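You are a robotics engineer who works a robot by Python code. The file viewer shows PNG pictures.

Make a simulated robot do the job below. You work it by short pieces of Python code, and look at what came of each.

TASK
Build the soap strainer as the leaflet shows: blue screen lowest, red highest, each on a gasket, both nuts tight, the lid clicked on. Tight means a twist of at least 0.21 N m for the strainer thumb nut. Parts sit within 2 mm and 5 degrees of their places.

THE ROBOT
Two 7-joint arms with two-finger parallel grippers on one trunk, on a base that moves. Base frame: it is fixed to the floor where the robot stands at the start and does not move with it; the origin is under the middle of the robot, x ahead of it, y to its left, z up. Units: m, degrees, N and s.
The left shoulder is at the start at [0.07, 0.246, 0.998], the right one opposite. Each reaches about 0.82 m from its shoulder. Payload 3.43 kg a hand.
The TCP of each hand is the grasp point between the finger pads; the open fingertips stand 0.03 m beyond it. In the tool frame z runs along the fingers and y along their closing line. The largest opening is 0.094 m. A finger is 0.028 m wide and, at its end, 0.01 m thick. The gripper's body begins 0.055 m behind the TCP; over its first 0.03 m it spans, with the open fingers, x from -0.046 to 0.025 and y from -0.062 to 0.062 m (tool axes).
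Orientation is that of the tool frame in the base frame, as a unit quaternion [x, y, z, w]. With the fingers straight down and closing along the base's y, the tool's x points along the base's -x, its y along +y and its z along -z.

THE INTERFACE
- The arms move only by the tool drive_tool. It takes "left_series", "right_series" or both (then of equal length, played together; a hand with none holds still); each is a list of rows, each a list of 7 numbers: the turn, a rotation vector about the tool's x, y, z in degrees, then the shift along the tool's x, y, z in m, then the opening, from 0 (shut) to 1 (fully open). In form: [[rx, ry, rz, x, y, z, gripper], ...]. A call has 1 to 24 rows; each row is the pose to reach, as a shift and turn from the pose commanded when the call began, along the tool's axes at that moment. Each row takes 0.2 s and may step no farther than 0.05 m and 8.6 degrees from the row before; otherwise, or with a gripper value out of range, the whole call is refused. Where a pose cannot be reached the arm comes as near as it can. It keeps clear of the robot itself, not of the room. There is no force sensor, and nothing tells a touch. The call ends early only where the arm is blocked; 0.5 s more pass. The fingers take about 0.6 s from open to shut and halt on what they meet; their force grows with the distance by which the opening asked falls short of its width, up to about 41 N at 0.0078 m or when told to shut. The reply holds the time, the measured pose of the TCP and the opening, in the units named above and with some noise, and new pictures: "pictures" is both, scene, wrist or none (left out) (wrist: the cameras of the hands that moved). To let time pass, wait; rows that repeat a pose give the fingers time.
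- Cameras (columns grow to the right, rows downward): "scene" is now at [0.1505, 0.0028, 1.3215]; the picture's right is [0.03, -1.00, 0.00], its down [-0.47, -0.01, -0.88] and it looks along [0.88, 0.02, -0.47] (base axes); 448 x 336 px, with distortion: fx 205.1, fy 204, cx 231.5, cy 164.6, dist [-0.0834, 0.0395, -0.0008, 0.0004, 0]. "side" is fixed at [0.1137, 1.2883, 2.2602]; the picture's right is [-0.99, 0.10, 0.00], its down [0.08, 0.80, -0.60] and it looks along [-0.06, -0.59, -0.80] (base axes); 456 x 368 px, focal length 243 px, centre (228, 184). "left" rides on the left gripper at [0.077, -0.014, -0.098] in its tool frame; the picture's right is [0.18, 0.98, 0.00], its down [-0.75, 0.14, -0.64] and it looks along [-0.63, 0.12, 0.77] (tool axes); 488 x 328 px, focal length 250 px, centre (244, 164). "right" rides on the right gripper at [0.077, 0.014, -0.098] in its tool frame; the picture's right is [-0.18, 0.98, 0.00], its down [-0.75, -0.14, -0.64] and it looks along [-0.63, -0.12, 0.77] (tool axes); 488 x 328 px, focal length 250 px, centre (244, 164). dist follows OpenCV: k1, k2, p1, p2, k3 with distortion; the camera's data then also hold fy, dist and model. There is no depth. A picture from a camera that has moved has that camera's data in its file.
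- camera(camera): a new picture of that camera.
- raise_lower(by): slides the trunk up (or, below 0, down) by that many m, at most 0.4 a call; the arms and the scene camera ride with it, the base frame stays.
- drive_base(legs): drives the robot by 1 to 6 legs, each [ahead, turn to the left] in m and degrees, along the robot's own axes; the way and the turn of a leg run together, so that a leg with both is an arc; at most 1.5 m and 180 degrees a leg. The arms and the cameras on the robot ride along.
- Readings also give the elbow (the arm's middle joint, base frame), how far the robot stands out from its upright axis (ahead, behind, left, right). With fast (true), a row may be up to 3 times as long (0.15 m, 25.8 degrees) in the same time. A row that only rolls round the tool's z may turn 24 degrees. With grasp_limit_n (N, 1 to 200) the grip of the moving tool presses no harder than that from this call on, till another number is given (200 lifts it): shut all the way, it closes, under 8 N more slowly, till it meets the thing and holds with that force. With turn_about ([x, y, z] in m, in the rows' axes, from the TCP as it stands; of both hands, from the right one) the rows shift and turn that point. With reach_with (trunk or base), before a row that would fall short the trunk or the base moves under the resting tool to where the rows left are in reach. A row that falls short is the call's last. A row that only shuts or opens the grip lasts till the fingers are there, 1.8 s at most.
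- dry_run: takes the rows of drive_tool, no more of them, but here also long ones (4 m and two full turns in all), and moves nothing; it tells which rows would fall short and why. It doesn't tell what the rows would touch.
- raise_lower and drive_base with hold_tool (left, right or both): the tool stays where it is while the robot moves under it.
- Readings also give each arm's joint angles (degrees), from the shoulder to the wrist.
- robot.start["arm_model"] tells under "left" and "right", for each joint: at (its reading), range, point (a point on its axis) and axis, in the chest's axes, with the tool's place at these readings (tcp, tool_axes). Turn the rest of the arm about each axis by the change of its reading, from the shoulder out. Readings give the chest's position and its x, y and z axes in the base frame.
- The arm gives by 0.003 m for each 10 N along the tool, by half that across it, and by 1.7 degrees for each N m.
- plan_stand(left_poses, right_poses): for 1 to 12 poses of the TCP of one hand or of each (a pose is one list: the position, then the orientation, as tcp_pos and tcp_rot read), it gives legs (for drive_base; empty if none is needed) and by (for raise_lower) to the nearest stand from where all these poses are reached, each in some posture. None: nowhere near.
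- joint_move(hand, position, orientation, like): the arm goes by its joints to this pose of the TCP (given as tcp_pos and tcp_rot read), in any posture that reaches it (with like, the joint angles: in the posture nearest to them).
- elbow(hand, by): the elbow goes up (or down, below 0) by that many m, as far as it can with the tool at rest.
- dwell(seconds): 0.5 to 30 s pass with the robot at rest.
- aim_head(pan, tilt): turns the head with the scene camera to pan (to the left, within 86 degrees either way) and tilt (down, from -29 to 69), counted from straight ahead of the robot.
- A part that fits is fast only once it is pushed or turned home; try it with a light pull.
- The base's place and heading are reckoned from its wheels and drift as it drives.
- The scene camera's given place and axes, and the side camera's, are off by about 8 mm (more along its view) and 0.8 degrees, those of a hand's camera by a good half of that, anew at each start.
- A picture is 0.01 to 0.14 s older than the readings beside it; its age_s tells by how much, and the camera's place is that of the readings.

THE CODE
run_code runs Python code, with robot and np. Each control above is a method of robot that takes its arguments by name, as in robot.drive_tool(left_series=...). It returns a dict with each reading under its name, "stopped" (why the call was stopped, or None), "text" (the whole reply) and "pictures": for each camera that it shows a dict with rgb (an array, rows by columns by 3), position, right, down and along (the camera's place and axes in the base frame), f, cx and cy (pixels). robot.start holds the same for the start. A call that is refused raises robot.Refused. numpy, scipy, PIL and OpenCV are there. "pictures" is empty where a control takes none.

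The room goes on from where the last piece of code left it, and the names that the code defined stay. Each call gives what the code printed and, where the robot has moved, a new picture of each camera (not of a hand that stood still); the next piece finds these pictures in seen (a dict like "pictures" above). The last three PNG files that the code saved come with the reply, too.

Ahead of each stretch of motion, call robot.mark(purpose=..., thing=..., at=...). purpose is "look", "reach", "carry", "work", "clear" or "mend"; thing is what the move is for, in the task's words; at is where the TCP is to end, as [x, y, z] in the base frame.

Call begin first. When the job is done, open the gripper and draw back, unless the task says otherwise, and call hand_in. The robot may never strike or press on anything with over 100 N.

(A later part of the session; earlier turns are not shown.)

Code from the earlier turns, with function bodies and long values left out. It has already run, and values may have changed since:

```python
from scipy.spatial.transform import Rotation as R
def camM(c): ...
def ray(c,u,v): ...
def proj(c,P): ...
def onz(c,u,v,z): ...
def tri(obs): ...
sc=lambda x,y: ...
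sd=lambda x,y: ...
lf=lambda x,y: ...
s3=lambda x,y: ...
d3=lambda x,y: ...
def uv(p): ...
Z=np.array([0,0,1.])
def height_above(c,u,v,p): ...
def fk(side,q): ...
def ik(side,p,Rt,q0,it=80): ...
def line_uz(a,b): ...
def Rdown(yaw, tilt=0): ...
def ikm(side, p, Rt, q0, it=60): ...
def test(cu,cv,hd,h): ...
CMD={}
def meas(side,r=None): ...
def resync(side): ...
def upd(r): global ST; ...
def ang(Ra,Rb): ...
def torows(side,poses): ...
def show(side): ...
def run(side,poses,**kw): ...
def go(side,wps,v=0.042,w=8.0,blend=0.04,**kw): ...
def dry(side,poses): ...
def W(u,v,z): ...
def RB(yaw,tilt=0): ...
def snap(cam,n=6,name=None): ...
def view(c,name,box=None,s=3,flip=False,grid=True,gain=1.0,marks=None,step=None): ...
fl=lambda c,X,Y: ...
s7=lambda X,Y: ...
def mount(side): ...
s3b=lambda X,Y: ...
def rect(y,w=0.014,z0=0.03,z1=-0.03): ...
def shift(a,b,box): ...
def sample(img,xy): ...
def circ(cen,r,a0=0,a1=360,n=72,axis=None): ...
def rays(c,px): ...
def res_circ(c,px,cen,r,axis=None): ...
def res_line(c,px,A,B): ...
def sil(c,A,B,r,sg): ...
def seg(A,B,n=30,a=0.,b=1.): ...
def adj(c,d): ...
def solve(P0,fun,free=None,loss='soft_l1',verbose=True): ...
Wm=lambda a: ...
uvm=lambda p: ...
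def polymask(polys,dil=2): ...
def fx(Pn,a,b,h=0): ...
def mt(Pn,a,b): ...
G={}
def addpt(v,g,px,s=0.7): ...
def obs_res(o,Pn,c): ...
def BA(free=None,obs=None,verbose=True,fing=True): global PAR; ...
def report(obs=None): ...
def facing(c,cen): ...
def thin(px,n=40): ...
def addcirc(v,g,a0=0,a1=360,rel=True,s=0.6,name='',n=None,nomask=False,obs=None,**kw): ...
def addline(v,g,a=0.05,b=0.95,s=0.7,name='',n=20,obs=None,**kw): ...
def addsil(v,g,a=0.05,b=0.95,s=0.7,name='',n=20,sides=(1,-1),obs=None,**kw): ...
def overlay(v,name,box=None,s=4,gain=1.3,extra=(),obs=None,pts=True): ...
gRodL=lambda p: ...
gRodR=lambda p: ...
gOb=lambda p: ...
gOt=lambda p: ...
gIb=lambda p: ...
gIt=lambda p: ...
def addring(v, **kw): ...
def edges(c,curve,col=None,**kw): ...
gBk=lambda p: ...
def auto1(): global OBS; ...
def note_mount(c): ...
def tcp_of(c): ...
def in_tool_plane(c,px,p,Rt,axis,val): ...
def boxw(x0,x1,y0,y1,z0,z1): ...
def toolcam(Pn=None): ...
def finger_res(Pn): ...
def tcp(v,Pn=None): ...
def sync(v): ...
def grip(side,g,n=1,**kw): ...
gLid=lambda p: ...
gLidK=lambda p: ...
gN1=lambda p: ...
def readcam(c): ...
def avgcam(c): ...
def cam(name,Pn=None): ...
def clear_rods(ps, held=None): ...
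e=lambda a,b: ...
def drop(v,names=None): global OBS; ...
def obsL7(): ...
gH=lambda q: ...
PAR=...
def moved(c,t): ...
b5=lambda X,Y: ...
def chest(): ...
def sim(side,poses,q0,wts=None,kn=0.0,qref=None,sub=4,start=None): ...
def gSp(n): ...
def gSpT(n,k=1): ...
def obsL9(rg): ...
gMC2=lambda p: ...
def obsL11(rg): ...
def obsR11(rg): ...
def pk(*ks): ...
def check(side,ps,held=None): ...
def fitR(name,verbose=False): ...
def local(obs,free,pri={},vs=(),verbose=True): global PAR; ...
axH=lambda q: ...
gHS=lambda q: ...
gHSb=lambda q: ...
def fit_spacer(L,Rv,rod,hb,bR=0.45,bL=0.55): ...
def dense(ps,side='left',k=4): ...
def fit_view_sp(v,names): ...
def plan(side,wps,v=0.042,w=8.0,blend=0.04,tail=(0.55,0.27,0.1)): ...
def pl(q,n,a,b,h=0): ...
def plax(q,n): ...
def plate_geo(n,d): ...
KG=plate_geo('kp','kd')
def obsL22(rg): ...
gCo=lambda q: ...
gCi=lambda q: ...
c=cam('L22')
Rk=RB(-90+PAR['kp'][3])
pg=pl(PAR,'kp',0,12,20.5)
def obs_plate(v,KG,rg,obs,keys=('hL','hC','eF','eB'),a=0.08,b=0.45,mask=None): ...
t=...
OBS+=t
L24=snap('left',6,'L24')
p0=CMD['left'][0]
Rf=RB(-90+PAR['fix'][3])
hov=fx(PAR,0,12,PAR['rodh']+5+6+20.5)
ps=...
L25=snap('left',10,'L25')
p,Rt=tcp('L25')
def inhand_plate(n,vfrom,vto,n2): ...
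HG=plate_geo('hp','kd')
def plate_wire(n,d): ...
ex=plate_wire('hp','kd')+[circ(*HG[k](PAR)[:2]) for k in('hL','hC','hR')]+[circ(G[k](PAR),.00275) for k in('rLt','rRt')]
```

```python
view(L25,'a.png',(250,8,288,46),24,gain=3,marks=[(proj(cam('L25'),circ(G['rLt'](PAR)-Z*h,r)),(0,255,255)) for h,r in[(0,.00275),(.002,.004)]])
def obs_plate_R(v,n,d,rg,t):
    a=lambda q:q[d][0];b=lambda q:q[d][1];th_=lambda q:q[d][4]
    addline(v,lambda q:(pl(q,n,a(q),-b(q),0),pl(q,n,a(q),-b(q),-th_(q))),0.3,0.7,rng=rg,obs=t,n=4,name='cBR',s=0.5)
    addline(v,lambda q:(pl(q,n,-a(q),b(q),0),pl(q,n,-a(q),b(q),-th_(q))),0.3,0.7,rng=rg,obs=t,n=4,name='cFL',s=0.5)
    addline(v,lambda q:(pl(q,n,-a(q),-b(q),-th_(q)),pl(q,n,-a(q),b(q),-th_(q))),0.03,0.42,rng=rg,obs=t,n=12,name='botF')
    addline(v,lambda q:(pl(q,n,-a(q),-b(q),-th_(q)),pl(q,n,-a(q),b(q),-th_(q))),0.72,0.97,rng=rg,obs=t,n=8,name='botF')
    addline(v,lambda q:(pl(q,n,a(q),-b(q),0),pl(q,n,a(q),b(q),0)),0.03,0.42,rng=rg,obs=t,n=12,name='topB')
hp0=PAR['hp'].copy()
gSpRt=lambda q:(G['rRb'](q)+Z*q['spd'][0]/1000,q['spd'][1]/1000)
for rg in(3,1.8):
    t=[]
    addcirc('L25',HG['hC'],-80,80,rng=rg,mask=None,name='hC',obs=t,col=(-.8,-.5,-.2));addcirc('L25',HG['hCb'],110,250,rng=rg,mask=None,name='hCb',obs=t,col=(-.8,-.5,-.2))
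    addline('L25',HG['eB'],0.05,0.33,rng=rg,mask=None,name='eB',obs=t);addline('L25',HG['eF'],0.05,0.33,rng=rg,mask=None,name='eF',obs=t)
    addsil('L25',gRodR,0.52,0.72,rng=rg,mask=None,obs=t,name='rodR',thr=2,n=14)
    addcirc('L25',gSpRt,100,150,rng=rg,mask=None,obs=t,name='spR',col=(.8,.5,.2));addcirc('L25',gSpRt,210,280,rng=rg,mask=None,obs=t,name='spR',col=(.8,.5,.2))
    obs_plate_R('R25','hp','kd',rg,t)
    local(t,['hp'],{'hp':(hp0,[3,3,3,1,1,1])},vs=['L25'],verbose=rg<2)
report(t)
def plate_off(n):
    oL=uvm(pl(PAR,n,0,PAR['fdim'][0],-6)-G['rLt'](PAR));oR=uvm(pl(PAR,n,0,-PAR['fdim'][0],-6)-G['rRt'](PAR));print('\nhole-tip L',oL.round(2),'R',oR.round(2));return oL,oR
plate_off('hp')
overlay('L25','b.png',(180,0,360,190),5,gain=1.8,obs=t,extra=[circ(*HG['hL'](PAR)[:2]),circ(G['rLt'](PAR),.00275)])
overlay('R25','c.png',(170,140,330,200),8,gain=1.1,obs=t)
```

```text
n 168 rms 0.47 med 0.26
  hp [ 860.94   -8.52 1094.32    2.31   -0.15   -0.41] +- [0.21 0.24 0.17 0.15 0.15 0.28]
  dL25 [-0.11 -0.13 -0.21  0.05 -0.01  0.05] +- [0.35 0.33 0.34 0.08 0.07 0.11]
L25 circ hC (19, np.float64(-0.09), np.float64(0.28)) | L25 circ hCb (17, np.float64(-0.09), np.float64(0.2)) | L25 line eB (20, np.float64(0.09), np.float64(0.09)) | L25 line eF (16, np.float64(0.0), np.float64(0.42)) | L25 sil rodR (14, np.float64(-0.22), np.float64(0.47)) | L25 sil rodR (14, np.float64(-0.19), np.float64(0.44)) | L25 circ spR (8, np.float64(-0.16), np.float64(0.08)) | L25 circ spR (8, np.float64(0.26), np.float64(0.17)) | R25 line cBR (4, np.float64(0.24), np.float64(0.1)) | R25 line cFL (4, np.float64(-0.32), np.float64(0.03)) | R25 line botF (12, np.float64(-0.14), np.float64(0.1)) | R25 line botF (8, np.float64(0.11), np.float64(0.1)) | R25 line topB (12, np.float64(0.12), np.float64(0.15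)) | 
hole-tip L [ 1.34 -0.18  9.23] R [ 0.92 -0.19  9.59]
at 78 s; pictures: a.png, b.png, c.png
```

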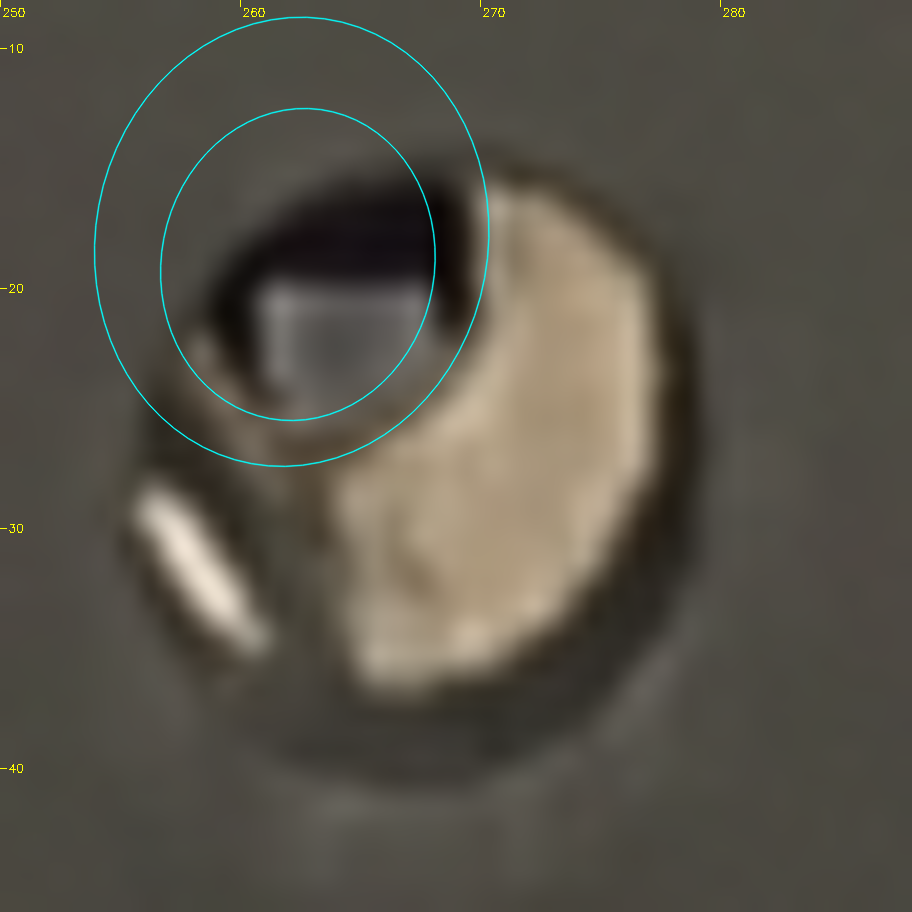

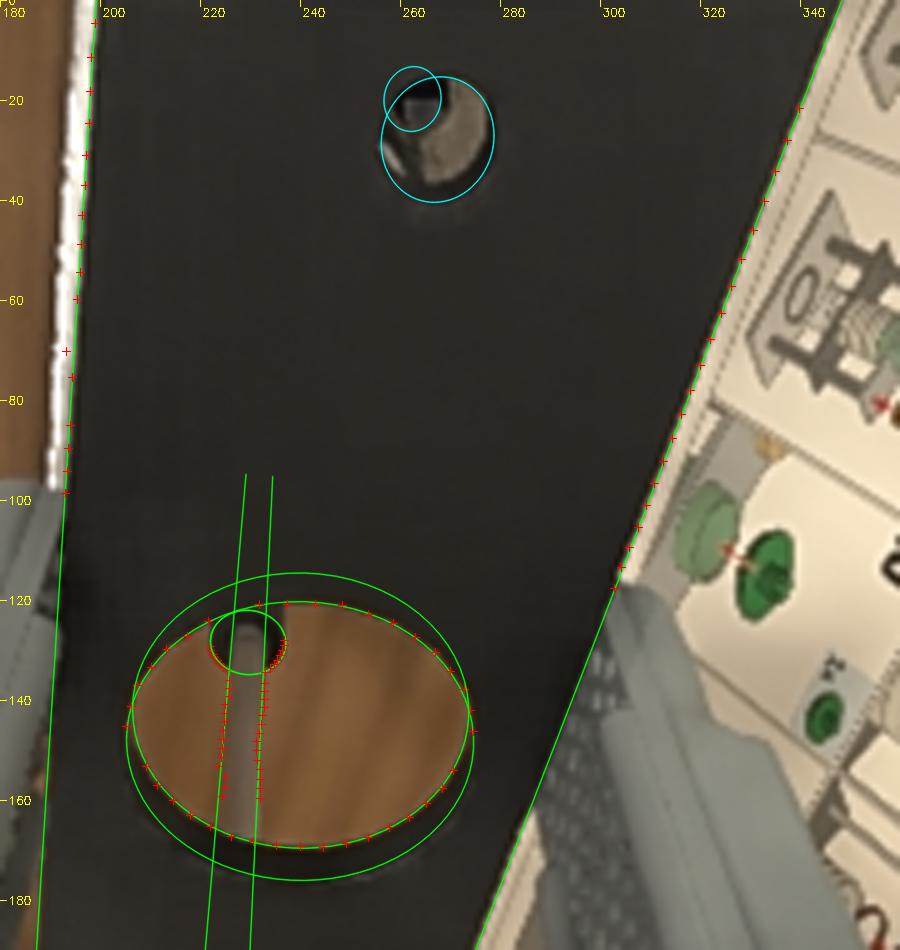

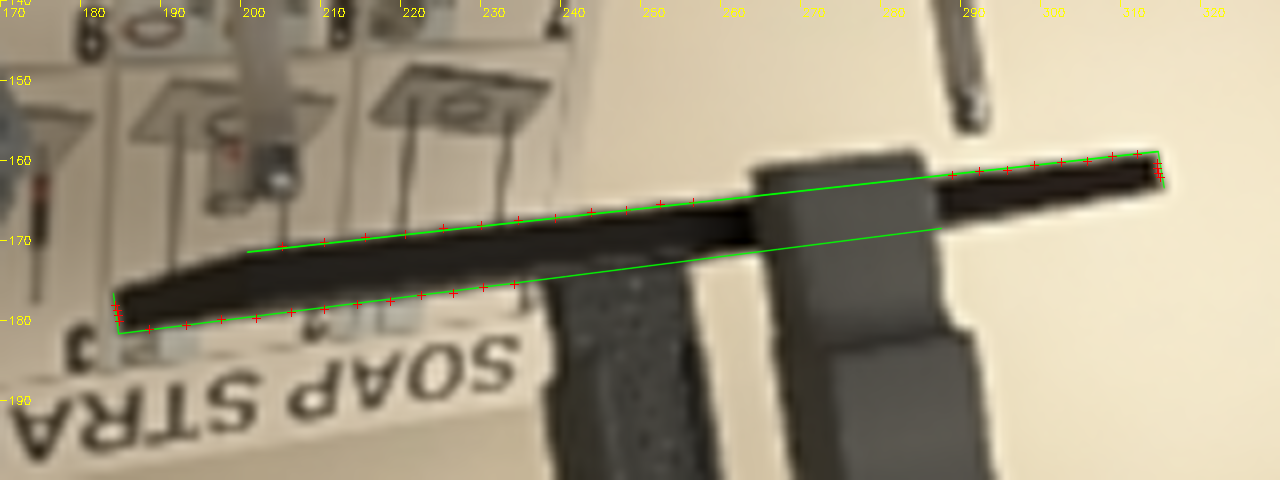

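```python
p0,R0c=CMD['left'];z25=PAR['hp'][2]
d=Wm([-1.1,0.15,0]);Rf2=R.from_euler('z',0.12,degrees=True).as_matrix()@R0c
run('left',[(p0+d-Z*z/1000,Rf2,0.0) for z in(3,6,9,12,15,19,24,29,32)])
L26=snap('left',8,'L26');R26=snap('right',8,'R26');fitR('R26',True)
def fit_held_plate(L,Rv,vfrom,n='hp',d='kd',rods=(0.5,0.72),extra=None):
    inhand_plate(n,vfrom,L,n);h0=PAR[n].copy();HG=plate_geo(n,d)
    for rg in(3,1.8):
        t=[]
        addcirc(L,HG['hC'],-80,80,rng=rg,mask=None,name='hC',obs=t);addcirc(L,HG['hCb'],110,250,rng=rg,mask=None,name='hCb',obs=t)
        addline(L,HG['eB'],0.05,0.33,rng=rg,mask=None,name='eB',obs=t);addline(L,HG['eF'],0.05,0.33,rng=rg,mask=None,name='eF',obs=t)
        if extra: extra(t,rg)
        obs_plate_R(Rv,n,d,rg,t)
        local(t,[n],{n:(h0,[3,3,3,1,1,1])},vs=[L],verbose=rg<2)
    report(t);plate_off(n);return t
t=fit_held_plate('L26','R26','L25')
overlay('L26','a.png',(180,0,360,190),4,gain=2,obs=t,pts=False,extra=[circ(*HG['hL'](PAR)[:2]),circ(G['rLt'](PAR),.00275)])
overlay('R26','b.png',(170,110,330,200),7,gain=1.1,obs=t,pts=False)
```

```text
left t 80.6 uvz [0.858  0.0028 1.0804] err mm [-0.2 -1.   2. ] rot err [-0.34 -0.12 -0.1 ] open 0.0593 q [94.0, 37.4, 88.4, 87.2, -51.3, -110.3, 29.6] chest z 1.2471
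R26 8 [ 0.09  0.02 -0.16 -0.03 -0.09  0.1 ] 0.03
n 125 rms 0.65 med 0.2
  hp [ 859.1    -8.51 1060.65    2.3     4.33   -0.43] +- [0.54 0.44 0.21 0.15 0.16 0.3 ]
  dL26 [ 0.35  0.61 -0.51 -0.03  0.02  0.02] +- [0.56 0.4  0.39 0.09 0.09 0.09]
L26 circ hC (19, np.float64(0.09), np.float64(0.55)) | L26 circ hCb (17, np.float64(-0.01), np.float64(0.22)) | L26 line eB (20, np.float64(0.06), np.float64(0.09)) | L26 line eF (18, np.float64(-0.05), np.float64(0.12)) | R26 line cBR (3, np.float64(0.16), np.float64(0.24)) | R26 line cFL (4, np.float64(-0.14), np.float64(0.07)) | R26 line botF (12, np.float64(-0.1), np.float64(0.18)) | R26 line botF (8, np.float64(0.1), np.float64(0.18)) | R26 line topB (12, np.float64(0.18), np.float64(0.46)) | 
hole-tip L [ -0.53   0.1  -19.1 ] R [ -0.91   0.47 -29.38]
at 81 s; pictures: scene, left, side, a.png, b.png
```

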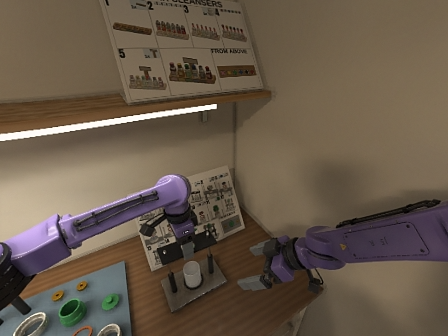

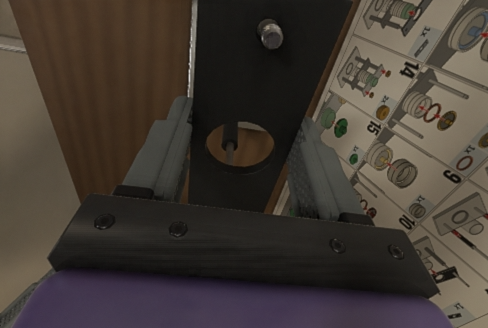

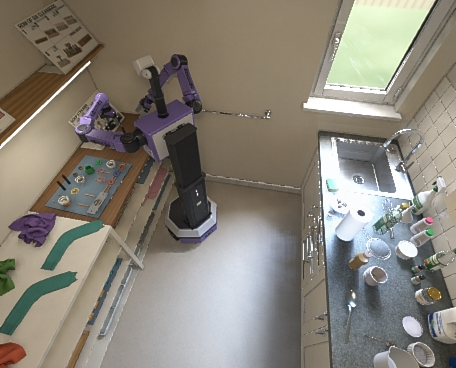

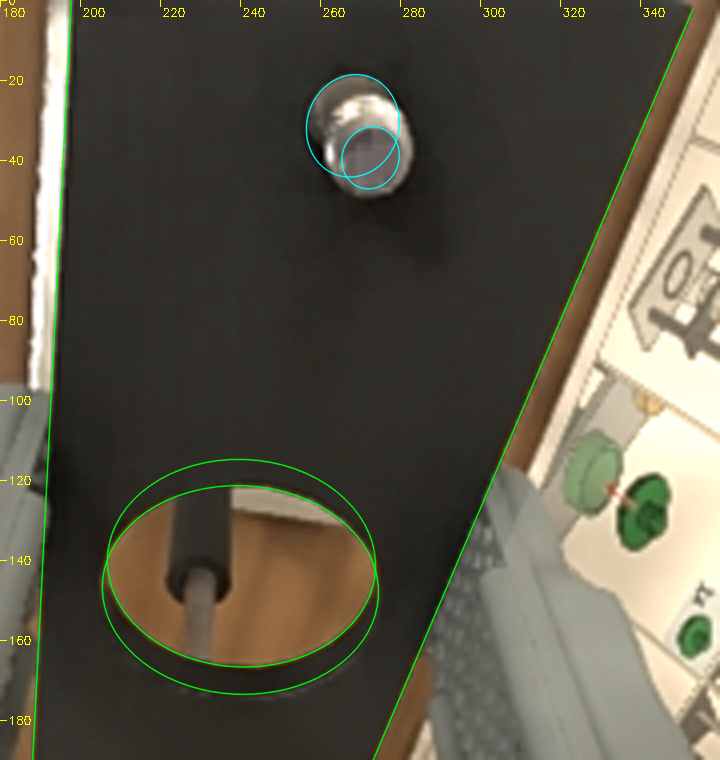

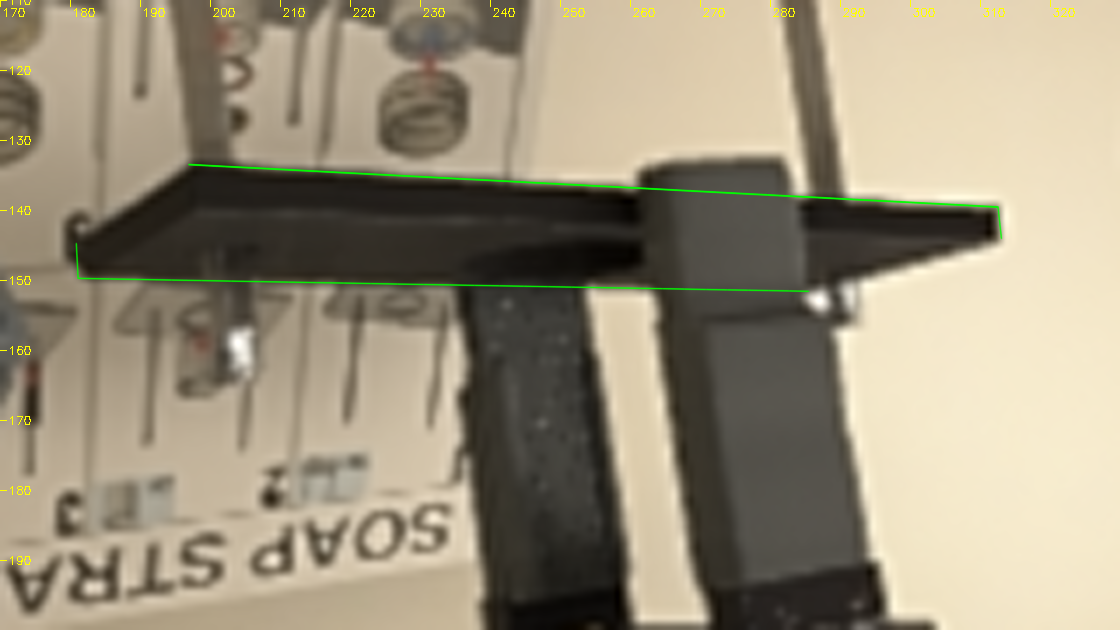

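```python
gTipL=lambda q:(G['rLt'](q)-Z*0.002,0.00395)
def ex26(t,rg):
    addsil('L26',gRodR,0.5,0.58,rng=rg,mask=None,obs=t,name='rodR',thr=2,n=8)
    addsil('L26',lambda q:(G['rRb'](q),gSpRt(q)[0],q['spd'][1]/1000),0.72,0.95,rng=rg,mask=None,obs=t,name='spR',n=10)
    addcirc('L26',gTipL,80,280,rng=rg,mask=None,obs=t,name='tipL',col=(-.6,-.6,-.6))
t=fit_held_plate('L26','R26','L25',extra=ex26) if False else None
h0=PAR['hp'].copy()
for rg in(2.5,1.6):
    t=[]
    addcirc('L26',HG['hC'],-80,80,rng=rg,mask=None,name='hC',obs=t);addcirc('L26',HG['hCb'],110,250,rng=rg,mask=None,name='hCb',obs=t)
    addline('L26',HG['eB'],0.05,0.33,rng=rg,mask=None,name='eB',obs=t);addline('L26',HG['eF'],0.05,0.33,rng=rg,mask=None,name='eF',obs=t)
    ex26(t,rg);obs_plate_R('R26','hp','kd',rg,t)
    local(t,['hp'],{'hp':(h0,[3,3,3,1,3,1])},vs=['L26'],verbose=rg<2)
report(t);plate_off('hp')
c=cam('L26');zt=pl(PAR,'hp',0,68)[2]
view(L26,'a.png',(248,12,292,56),22,gain=3,marks=[(proj(c,circ(*HG['hL'](PAR)[:2],axis=plax(PAR,'hp'))),(0,255,0)),(proj(c,circ(np.r_[G['rLt'](PAR)[:2],zt],.004)),(0,255,255)),(proj(c,circ(*gTipL(PAR))),(255,0,0))])
```

```text
n 185 rms 0.59 med 0.27
  hp [ 859.04   -8.52 1060.61    2.43    4.35   -0.52] +- [0.15 0.17 0.2  0.14 0.17 0.29]
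  dL26 [-0.11  0.44 -0.56 -0.06  0.17  0.01] +- [0.18 0.27 0.32 0.1  0.06 0.09]
L26 circ hC (19, np.float64(0.03), np.float64(0.56)) | L26 circ hCb (17, np.float64(0.02), np.float64(0.22)) | L26 line eB (20, np.float64(0.05), np.float64(0.1)) | L26 line eF (18, np.float64(-0.03), np.float64(0.13)) | L26 sil rodR (7, np.float64(-0.35), np.float64(0.49)) | L26 sil rodR (8, np.float64(-0.14), np.float64(0.25)) | L26 sil spR (10, np.float64(-0.05), np.float64(0.1)) | L26 sil spR (10, np.float64(0.53), np.float64(0.03)) | L26 circ tipL (25, np.float64(-0.17), np.float64(0.24)) | R26 line cBR (3, np.float64(-0.63), np.float64(0.71)) | R26 line cFL (4, np.float64(-0.25), np.float64(0.07)) | R26 line botF (12, np.float64(-0.06), np.float64(0.17)) | R26 line botF (8, np.float64(0.18), np.float64(0.19)) | R26 line topB (12, np.float64(0.32), np.float64(0.41)) | 
hole-tip L [ -0.74   0.09 -19.12] R [ -0.81   0.48 -29.43]
at 81 s; pictures: a.png
```

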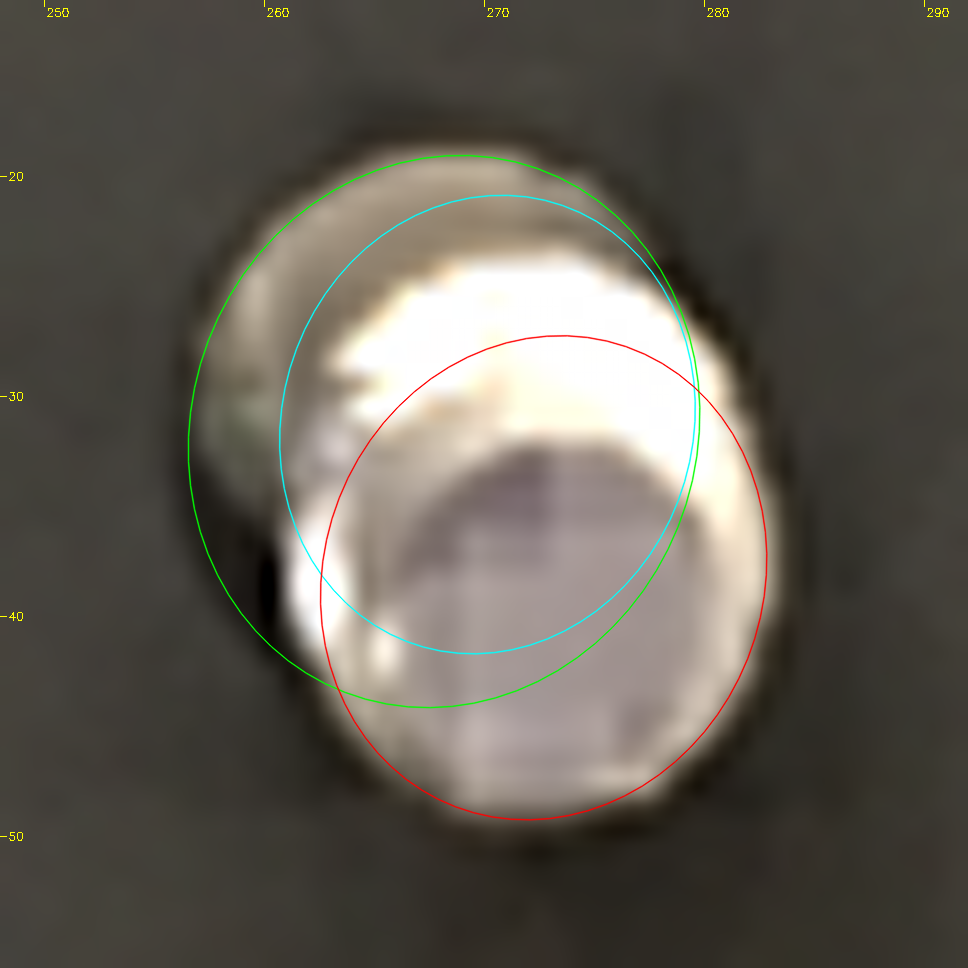

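```python
p0,R0c=CMD['left'];p,Rt=tcp('L26');cen_cmd=p0+R0c@(Rt.T@(pl(PAR,'hp',0,0,-3)-p))
axu=fx(PAR,1000,0)-fx(PAR,0,0)
def about(p0,R0c,cen,rv,d):
    Dm=R.from_rotvec(rv).as_matrix();return cen+d+Dm@(p0-cen),Dm@R0c
rows=[]
for f,z in [(0.25,1),(0.55,4),(0.85,9),(1,16),(1,24),(1,30),(1,32)]:
    pp,RR=about(p0,R0c,cen_cmd,-axu*np.radians(4.35)*f,Wm([0.6*min(1,2*f),-0.2*f,-z]));rows.append((pp,RR,0.0))
run('left',rows)
L27=snap('left',8,'L27');R27=snap('right',8,'R27');fitR('R27',True)
def exP(v):
    def f(t,rg):
        addcirc(v,gTipL,80,280,rng=rg+1,mask=None,obs=t,name='tipL',col=(-.6,-.6,-.6))
        addsil(v,lambda q:(G['rRb'](q),gSpRt(q)[0],q['spd'][1]/1000),0.6,0.85,rng=rg,mask=None,obs=t,name='spR',n=10)
    return f
t=fit_held_plate('L27','R27','L26',extra=exP('L27'))
overlay('L27','a.png',(180,0,360,190),4,gain=2,obs=t,extra=[circ(*HG['hL'](PAR)[:2])])
overlay('R27','b.png',(160,80,330,200),6,gain=1.1,obs=t,pts=False)
```

```text
left t 82.3 uvz [0.8591 0.0037 1.0481] err mm [ 0.3 -1.7  2.6] rot err [ 0.09 -0.09  0.06] open 0.0593 q [89.2, 40.5, 89.8, 90.2, -58.3, -102.6, 26.1] chest z 1.2467
R27 7 [ 0.   -0.13 -0.11 -0.02 -0.1   0.11] 0.06
n 167 rms 0.5 med 0.24
  hp [ 859.74   -7.43 1028.72    2.77    0.44   -0.32] +- [0.15 0.19 0.19 0.15 0.16 0.29]
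  dL27 [-0.34 -0.3  -0.38  0.    0.24  0.02] +- [0.13 0.15 0.34 0.08 0.06 0.09]
L27 circ hC (18, np.float64(0.07), np.float64(0.52)) | L27 circ hCb (16, np.float64(-0.04), np.float64(0.22)) | L27 line eB (20, np.float64(0.09), np.float64(0.08)) | L27 line eF (18, np.float64(-0.05), np.float64(0.13)) | L27 circ tipL (25, np.float64(-0.05), np.float64(0.27)) | L27 sil spR (10, np.float64(-0.13), np.float64(0.1)) | L27 sil spR (10, np.float64(0.3), np.float64(0.07)) | R27 line cBR (4, np.float64(0.26), np.float64(0.04)) | R27 line cFL (4, np.float64(-0.52), np.float64(0.07)) | R27 line botF (12, np.float64(-0.1), np.float64(0.2)) | R27 line botF (8, np.float64(0.17), np.float64(0.09)) | R27 line topB (10, np.float64(0.2), np.float64(0.1)) | 
hole-tip L [ -0.41   0.94 -55.66] R [  0.26   0.98 -56.71]
at 82 s; pictures: scene, left, side, a.png, b.png
```

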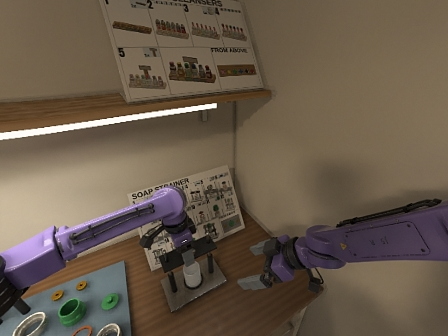

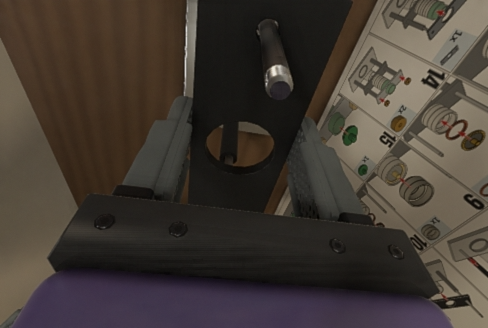

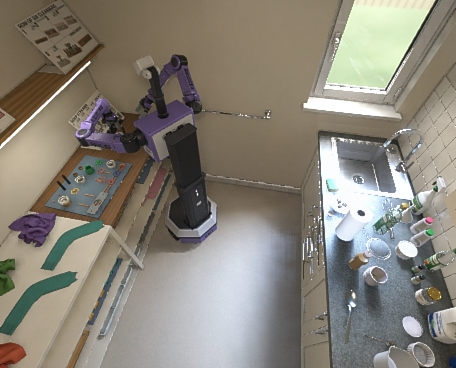

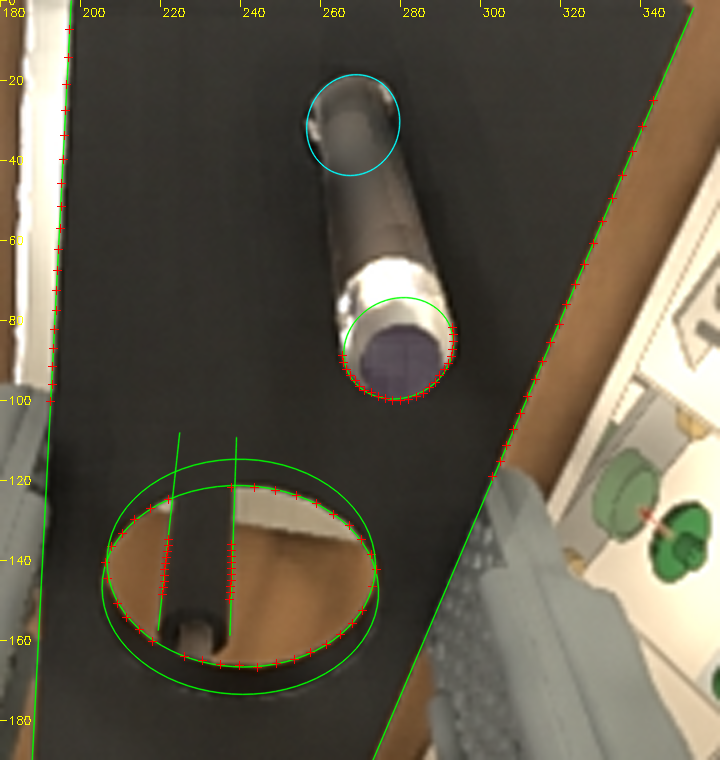

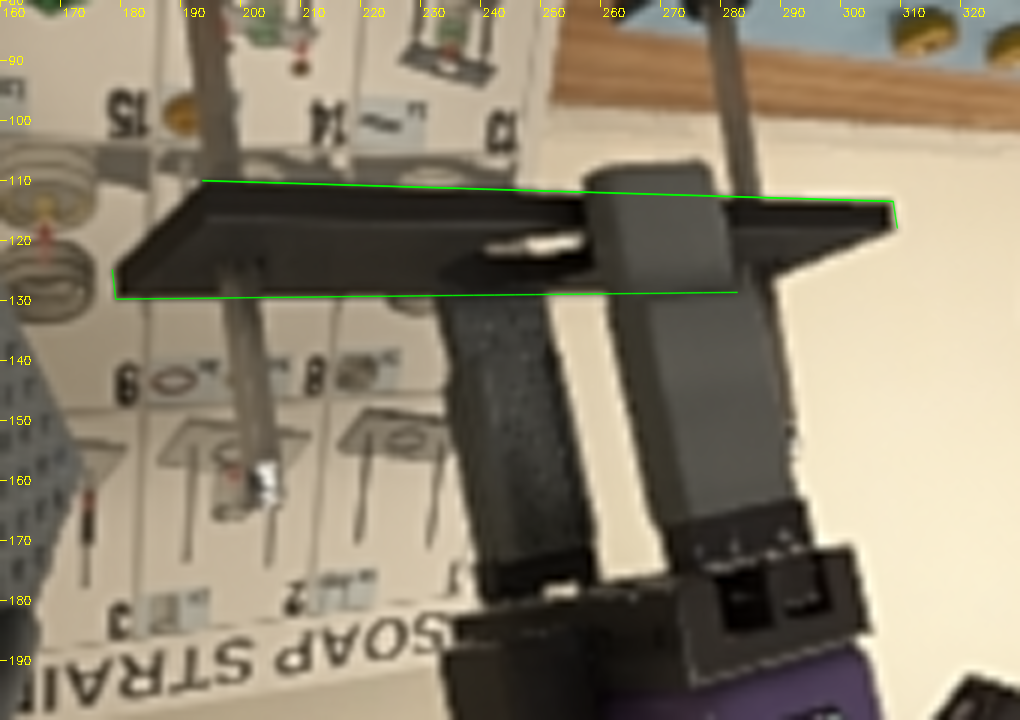

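```python
p0,R0c=CMD['left'];dz=PAR['hp'][2]-6-(PAR['fix'][2]+PAR['spd'][0])+0.7;print(dz)
d=Wm([0.05,-0.7,0])
rows=[(p0+d-Z*z/1000,R0c,0.0) for z in(4,13,24,35,45,52,dz-3,dz-1,dz)]
print(clear_rods(rows,30))
run('left',rows)
L28=snap('left',8,'L28');R28=snap('right',8,'R28');fitR('R28',True)
def exP2(v):
    def f(t,rg): addsil(v,gRodL,0.55,0.8,rng=rg+1,mask=None,obs=t,name='rodL',n=12,thr=2)
    return f
t=fit_held_plate('L28','R28','L27',extra=exP2('L28'))
overlay('L28','a.png',(100,0,420,230),3,gain=2,obs=t,extra=[circ(*HG['hL'](PAR)[:2])])
overlay('R28','b.png',(150,30,340,200),6,gain=1.1,obs=t,pts=False)
```

```text
59.65489998915332
(np.float64(5.8), 8, 'L', 2)
left t 84.3 uvz [0.8591 0.0038 0.9899] err mm [ 0.3 -1.   4.1] rot err [-0.24 -0.05 -0.03] open 0.0593 q [82.8, 39.7, 89.1, 88.6, -66.2, -95.5, 22.4] chest z 1.2474
R28 7 [ 0.17 -0.21 -0.2  -0.04 -0.09  0.08] 0.07
n 141 rms 0.47 med 0.26
  hp [860.21  -9.46 970.89   2.53   0.09  -0.32] +- [0.21 0.25 0.22 0.16 0.18 0.31]
  dL28 [-0.57  0.66  0.32  0.01 -0.04 -0.01] +- [0.16 0.32 0.34 0.08 0.1  0.09]
L28 circ hC (18, np.float64(0.13), np.float64(0.41)) | L28 circ hCb (14, np.float64(-0.05), np.float64(0.27)) | L28 line eB (18, np.float64(0.08), np.float64(0.08)) | L28 line eF (18, np.float64(-0.1), np.float64(0.14)) | L28 sil rodL (10, np.float64(0.34), np.float64(0.21)) | L28 sil rodL (12, np.float64(-0.31), np.float64(0.06)) | R28 line cBR (4, np.float64(0.51), np.float64(0.07)) | R28 line cFL (4, np.float64(-0.05), np.float64(0.07)) | R28 line botF (12, np.float64(-0.05), np.float64(0.26)) | R28 line botF (8, np.float64(0.03), np.float64(0.26)) | R28 line topB (11, np.float64(0.06), np.float64(0.21)) | 
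hole-tip L [   0.34   -1.1  -113.92] R [   0.44   -1.1  -114.12]
at 84 s; pictures: scene, left, side, a.png, b.png
```

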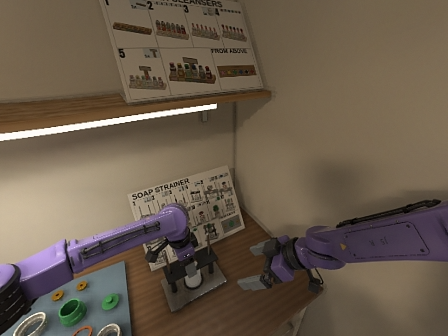

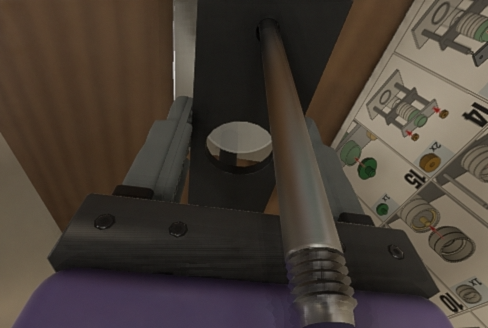

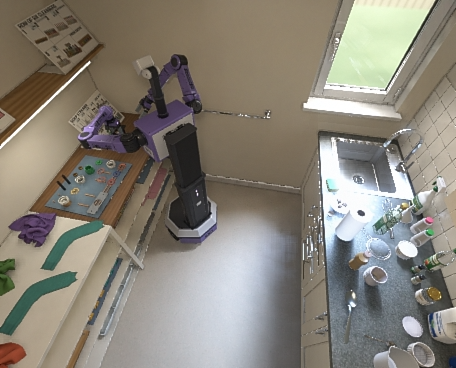

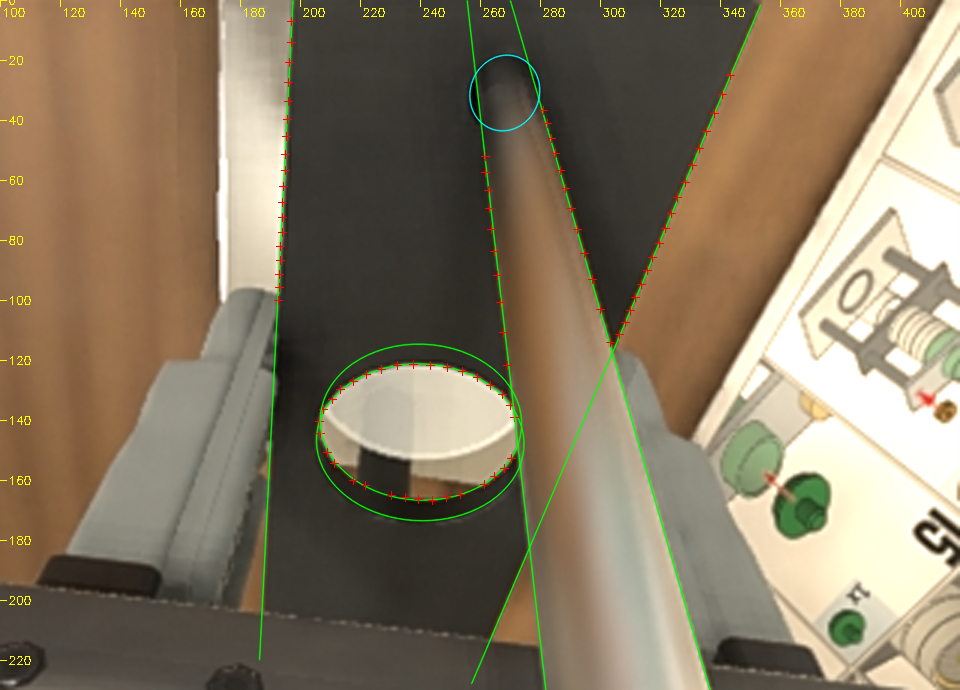

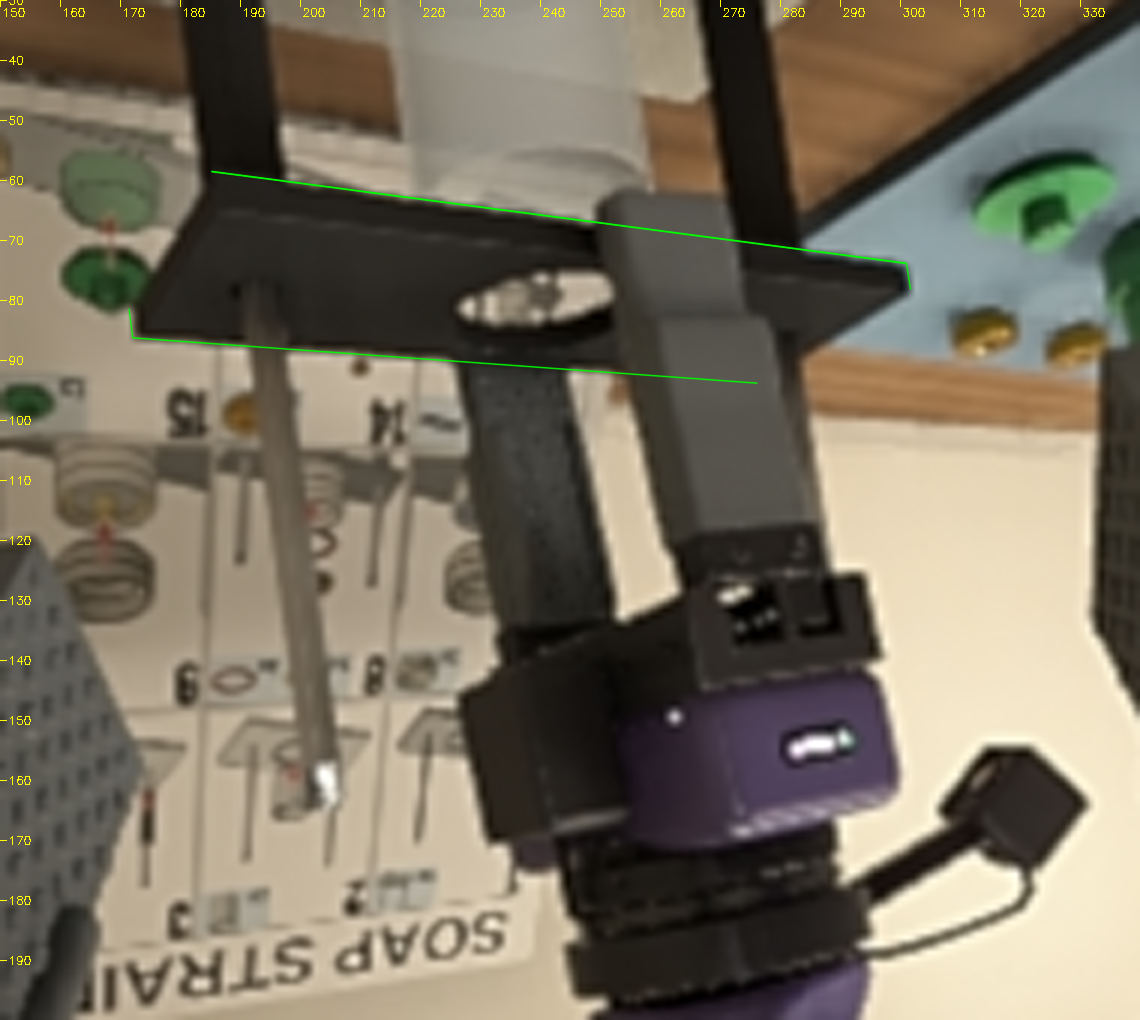

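```python
L28b=snap('left',20);c=cam('L28');zt=pl(PAR,'hp',0,68)[2]
view(L28b,'a.png',(248,8,292,52),20,gain=4,marks=[(proj(c,circ(*HG['hL'](PAR)[:2],axis=plax(PAR,'hp'))),(0,255,0)),(proj(c,circ(np.r_[G['rLt'](PAR)[:2],zt],.004)),(0,255,255))])
view(L28b,'b.png',(248,8,292,52),20,gain=4)
t2=[];addsil('R28',gRodR,0.6,0.93,rng=1.8,obs=t2,name='rodR');addsil('R28',lambda q:(G['rRb'](q),gSpRt(q)[0],q['spd'][1]/1000),0.3,0.8,rng=2,obs=t2,name='spR');addsil('R28',lambda q:(G['rLb'](q),G['rLb'](q)+Z*.09,q['spd'][1]/1000),0.1,0.75,rng=2,obs=t2,name='spL');report(t2)
```

```text
R28 sil rodR (19, np.float64(-0.06), np.float64(0.25)) | R28 sil rodR (18, np.float64(-0.28), np.float64(0.34)) | R28 sil spR (20, np.float64(-0.17), np.float64(0.1)) | R28 sil spR (20, np.float64(0.31), np.float64(0.11)) | R28 sil spL (20, np.float64(-0.25), np.float64(0.16)) | R28 sil spL (20, np.float64(0.43), np.float64(0.1)) |
at 84 s; pictures: a.png, b.png
```

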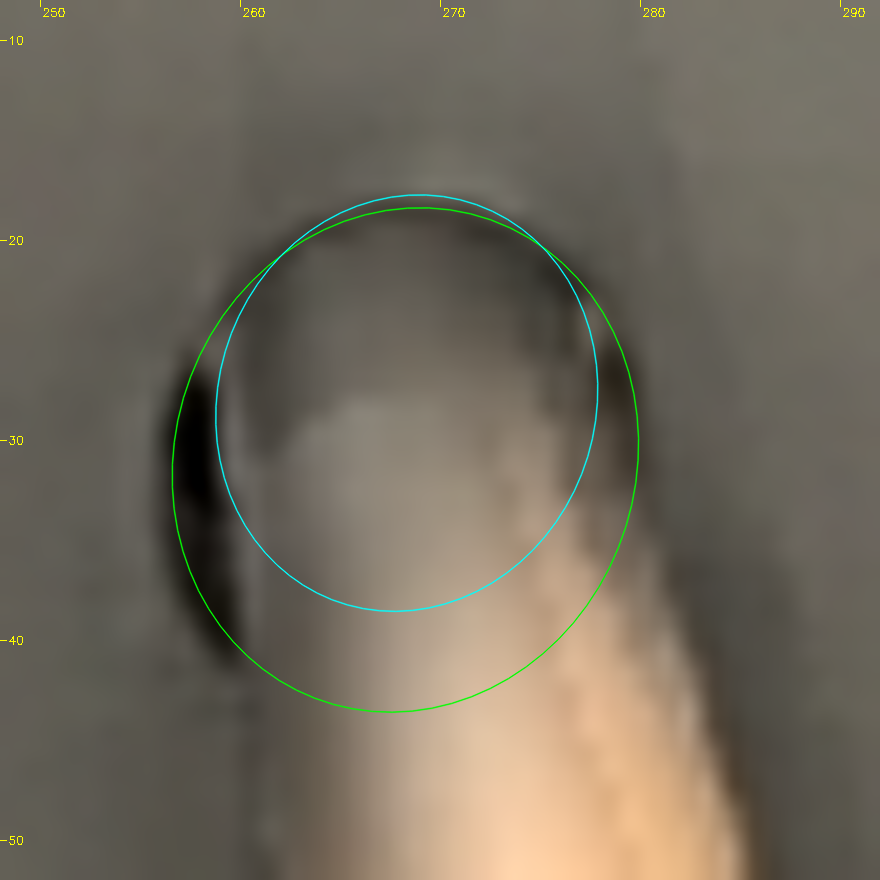

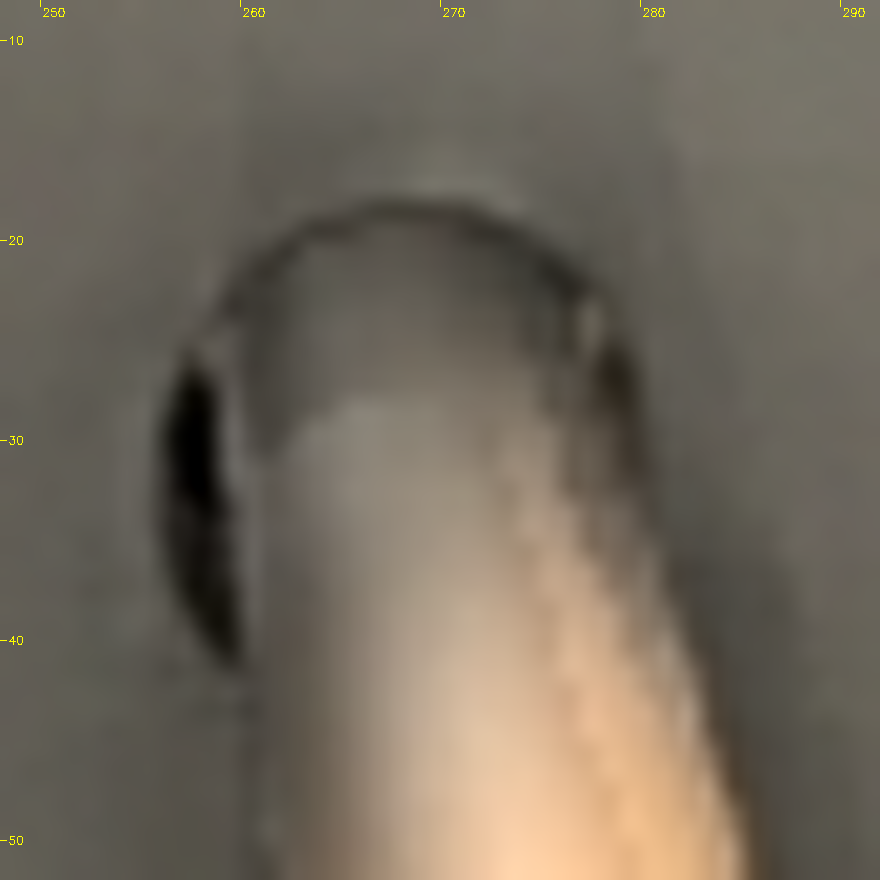

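```python
p0,R0c=CMD['left'];p1=p0+Wm([-0.1,0.7,-0.3])
run('left',[(p1,R0c,0.0),(p1,R0c,0.0),(p1,R0c,0.8)])
L29=snap('left',8,'L29');R29=snap('right',10,'R29');fitR('R29',True)
t=fit_held_plate('L29','R29','L28',extra=exP2('L29'))
overlay('R29','b.png',(150,30,340,200),6,gain=1.1,obs=t,pts=False)
```

```text
left t 85.2 uvz [0.859  0.0046 0.9881] err mm [ 0.3 -0.8  2.6] rot err [-0.55 -0.01  0.06] open 0.0751 q [82.5, 40.0, 89.0, 88.9, -66.6, -95.0, 22.2] chest z 1.2473
R29 6 [-0.19 -0.09  0.2  -0.   -0.09  0.15] 0.02
n 130 rms 0.8 med 0.29
  hp [861.08  -8.64 970.55   3.15   0.49  -0.26] +- [0.23 0.25 0.24 0.2  0.23 0.36]
  dL29 [ 0.98  0.62  0.72 -0.04  0.04  0.03] +- [0.15 0.35 0.4  0.1  0.1  0.09]
L29 circ hC (10, np.float64(-0.11), np.float64(0.91)) | L29 circ hCb (7, np.float64(0.51), np.float64(1.23)) | L29 line eB (20, np.float64(0.04), np.float64(0.17)) | L29 line eF (18, np.float64(0.1), np.float64(0.21)) | L29 sil rodL (12, np.float64(0.06), np.float64(0.2)) | L29 sil rodL (12, np.float64(0.04), np.float64(0.49)) | R29 line cBR (4, np.float64(0.11), np.float64(0.02)) | R29 line cFL (4, np.float64(-0.28), np.float64(0.01)) | R29 line botF (12, np.float64(0.0), np.float64(0.25)) | R29 line botF (7, np.float64(-0.13), np.float64(0.23)) | R29 line topB (12, np.float64(0.04), np.float64(0.33)) | 
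hole-tip L [   0.47   -0.28 -113.77] R [   2.04   -0.2  -114.93]
at 85 s; pictures: scene, left, side, b.png
```

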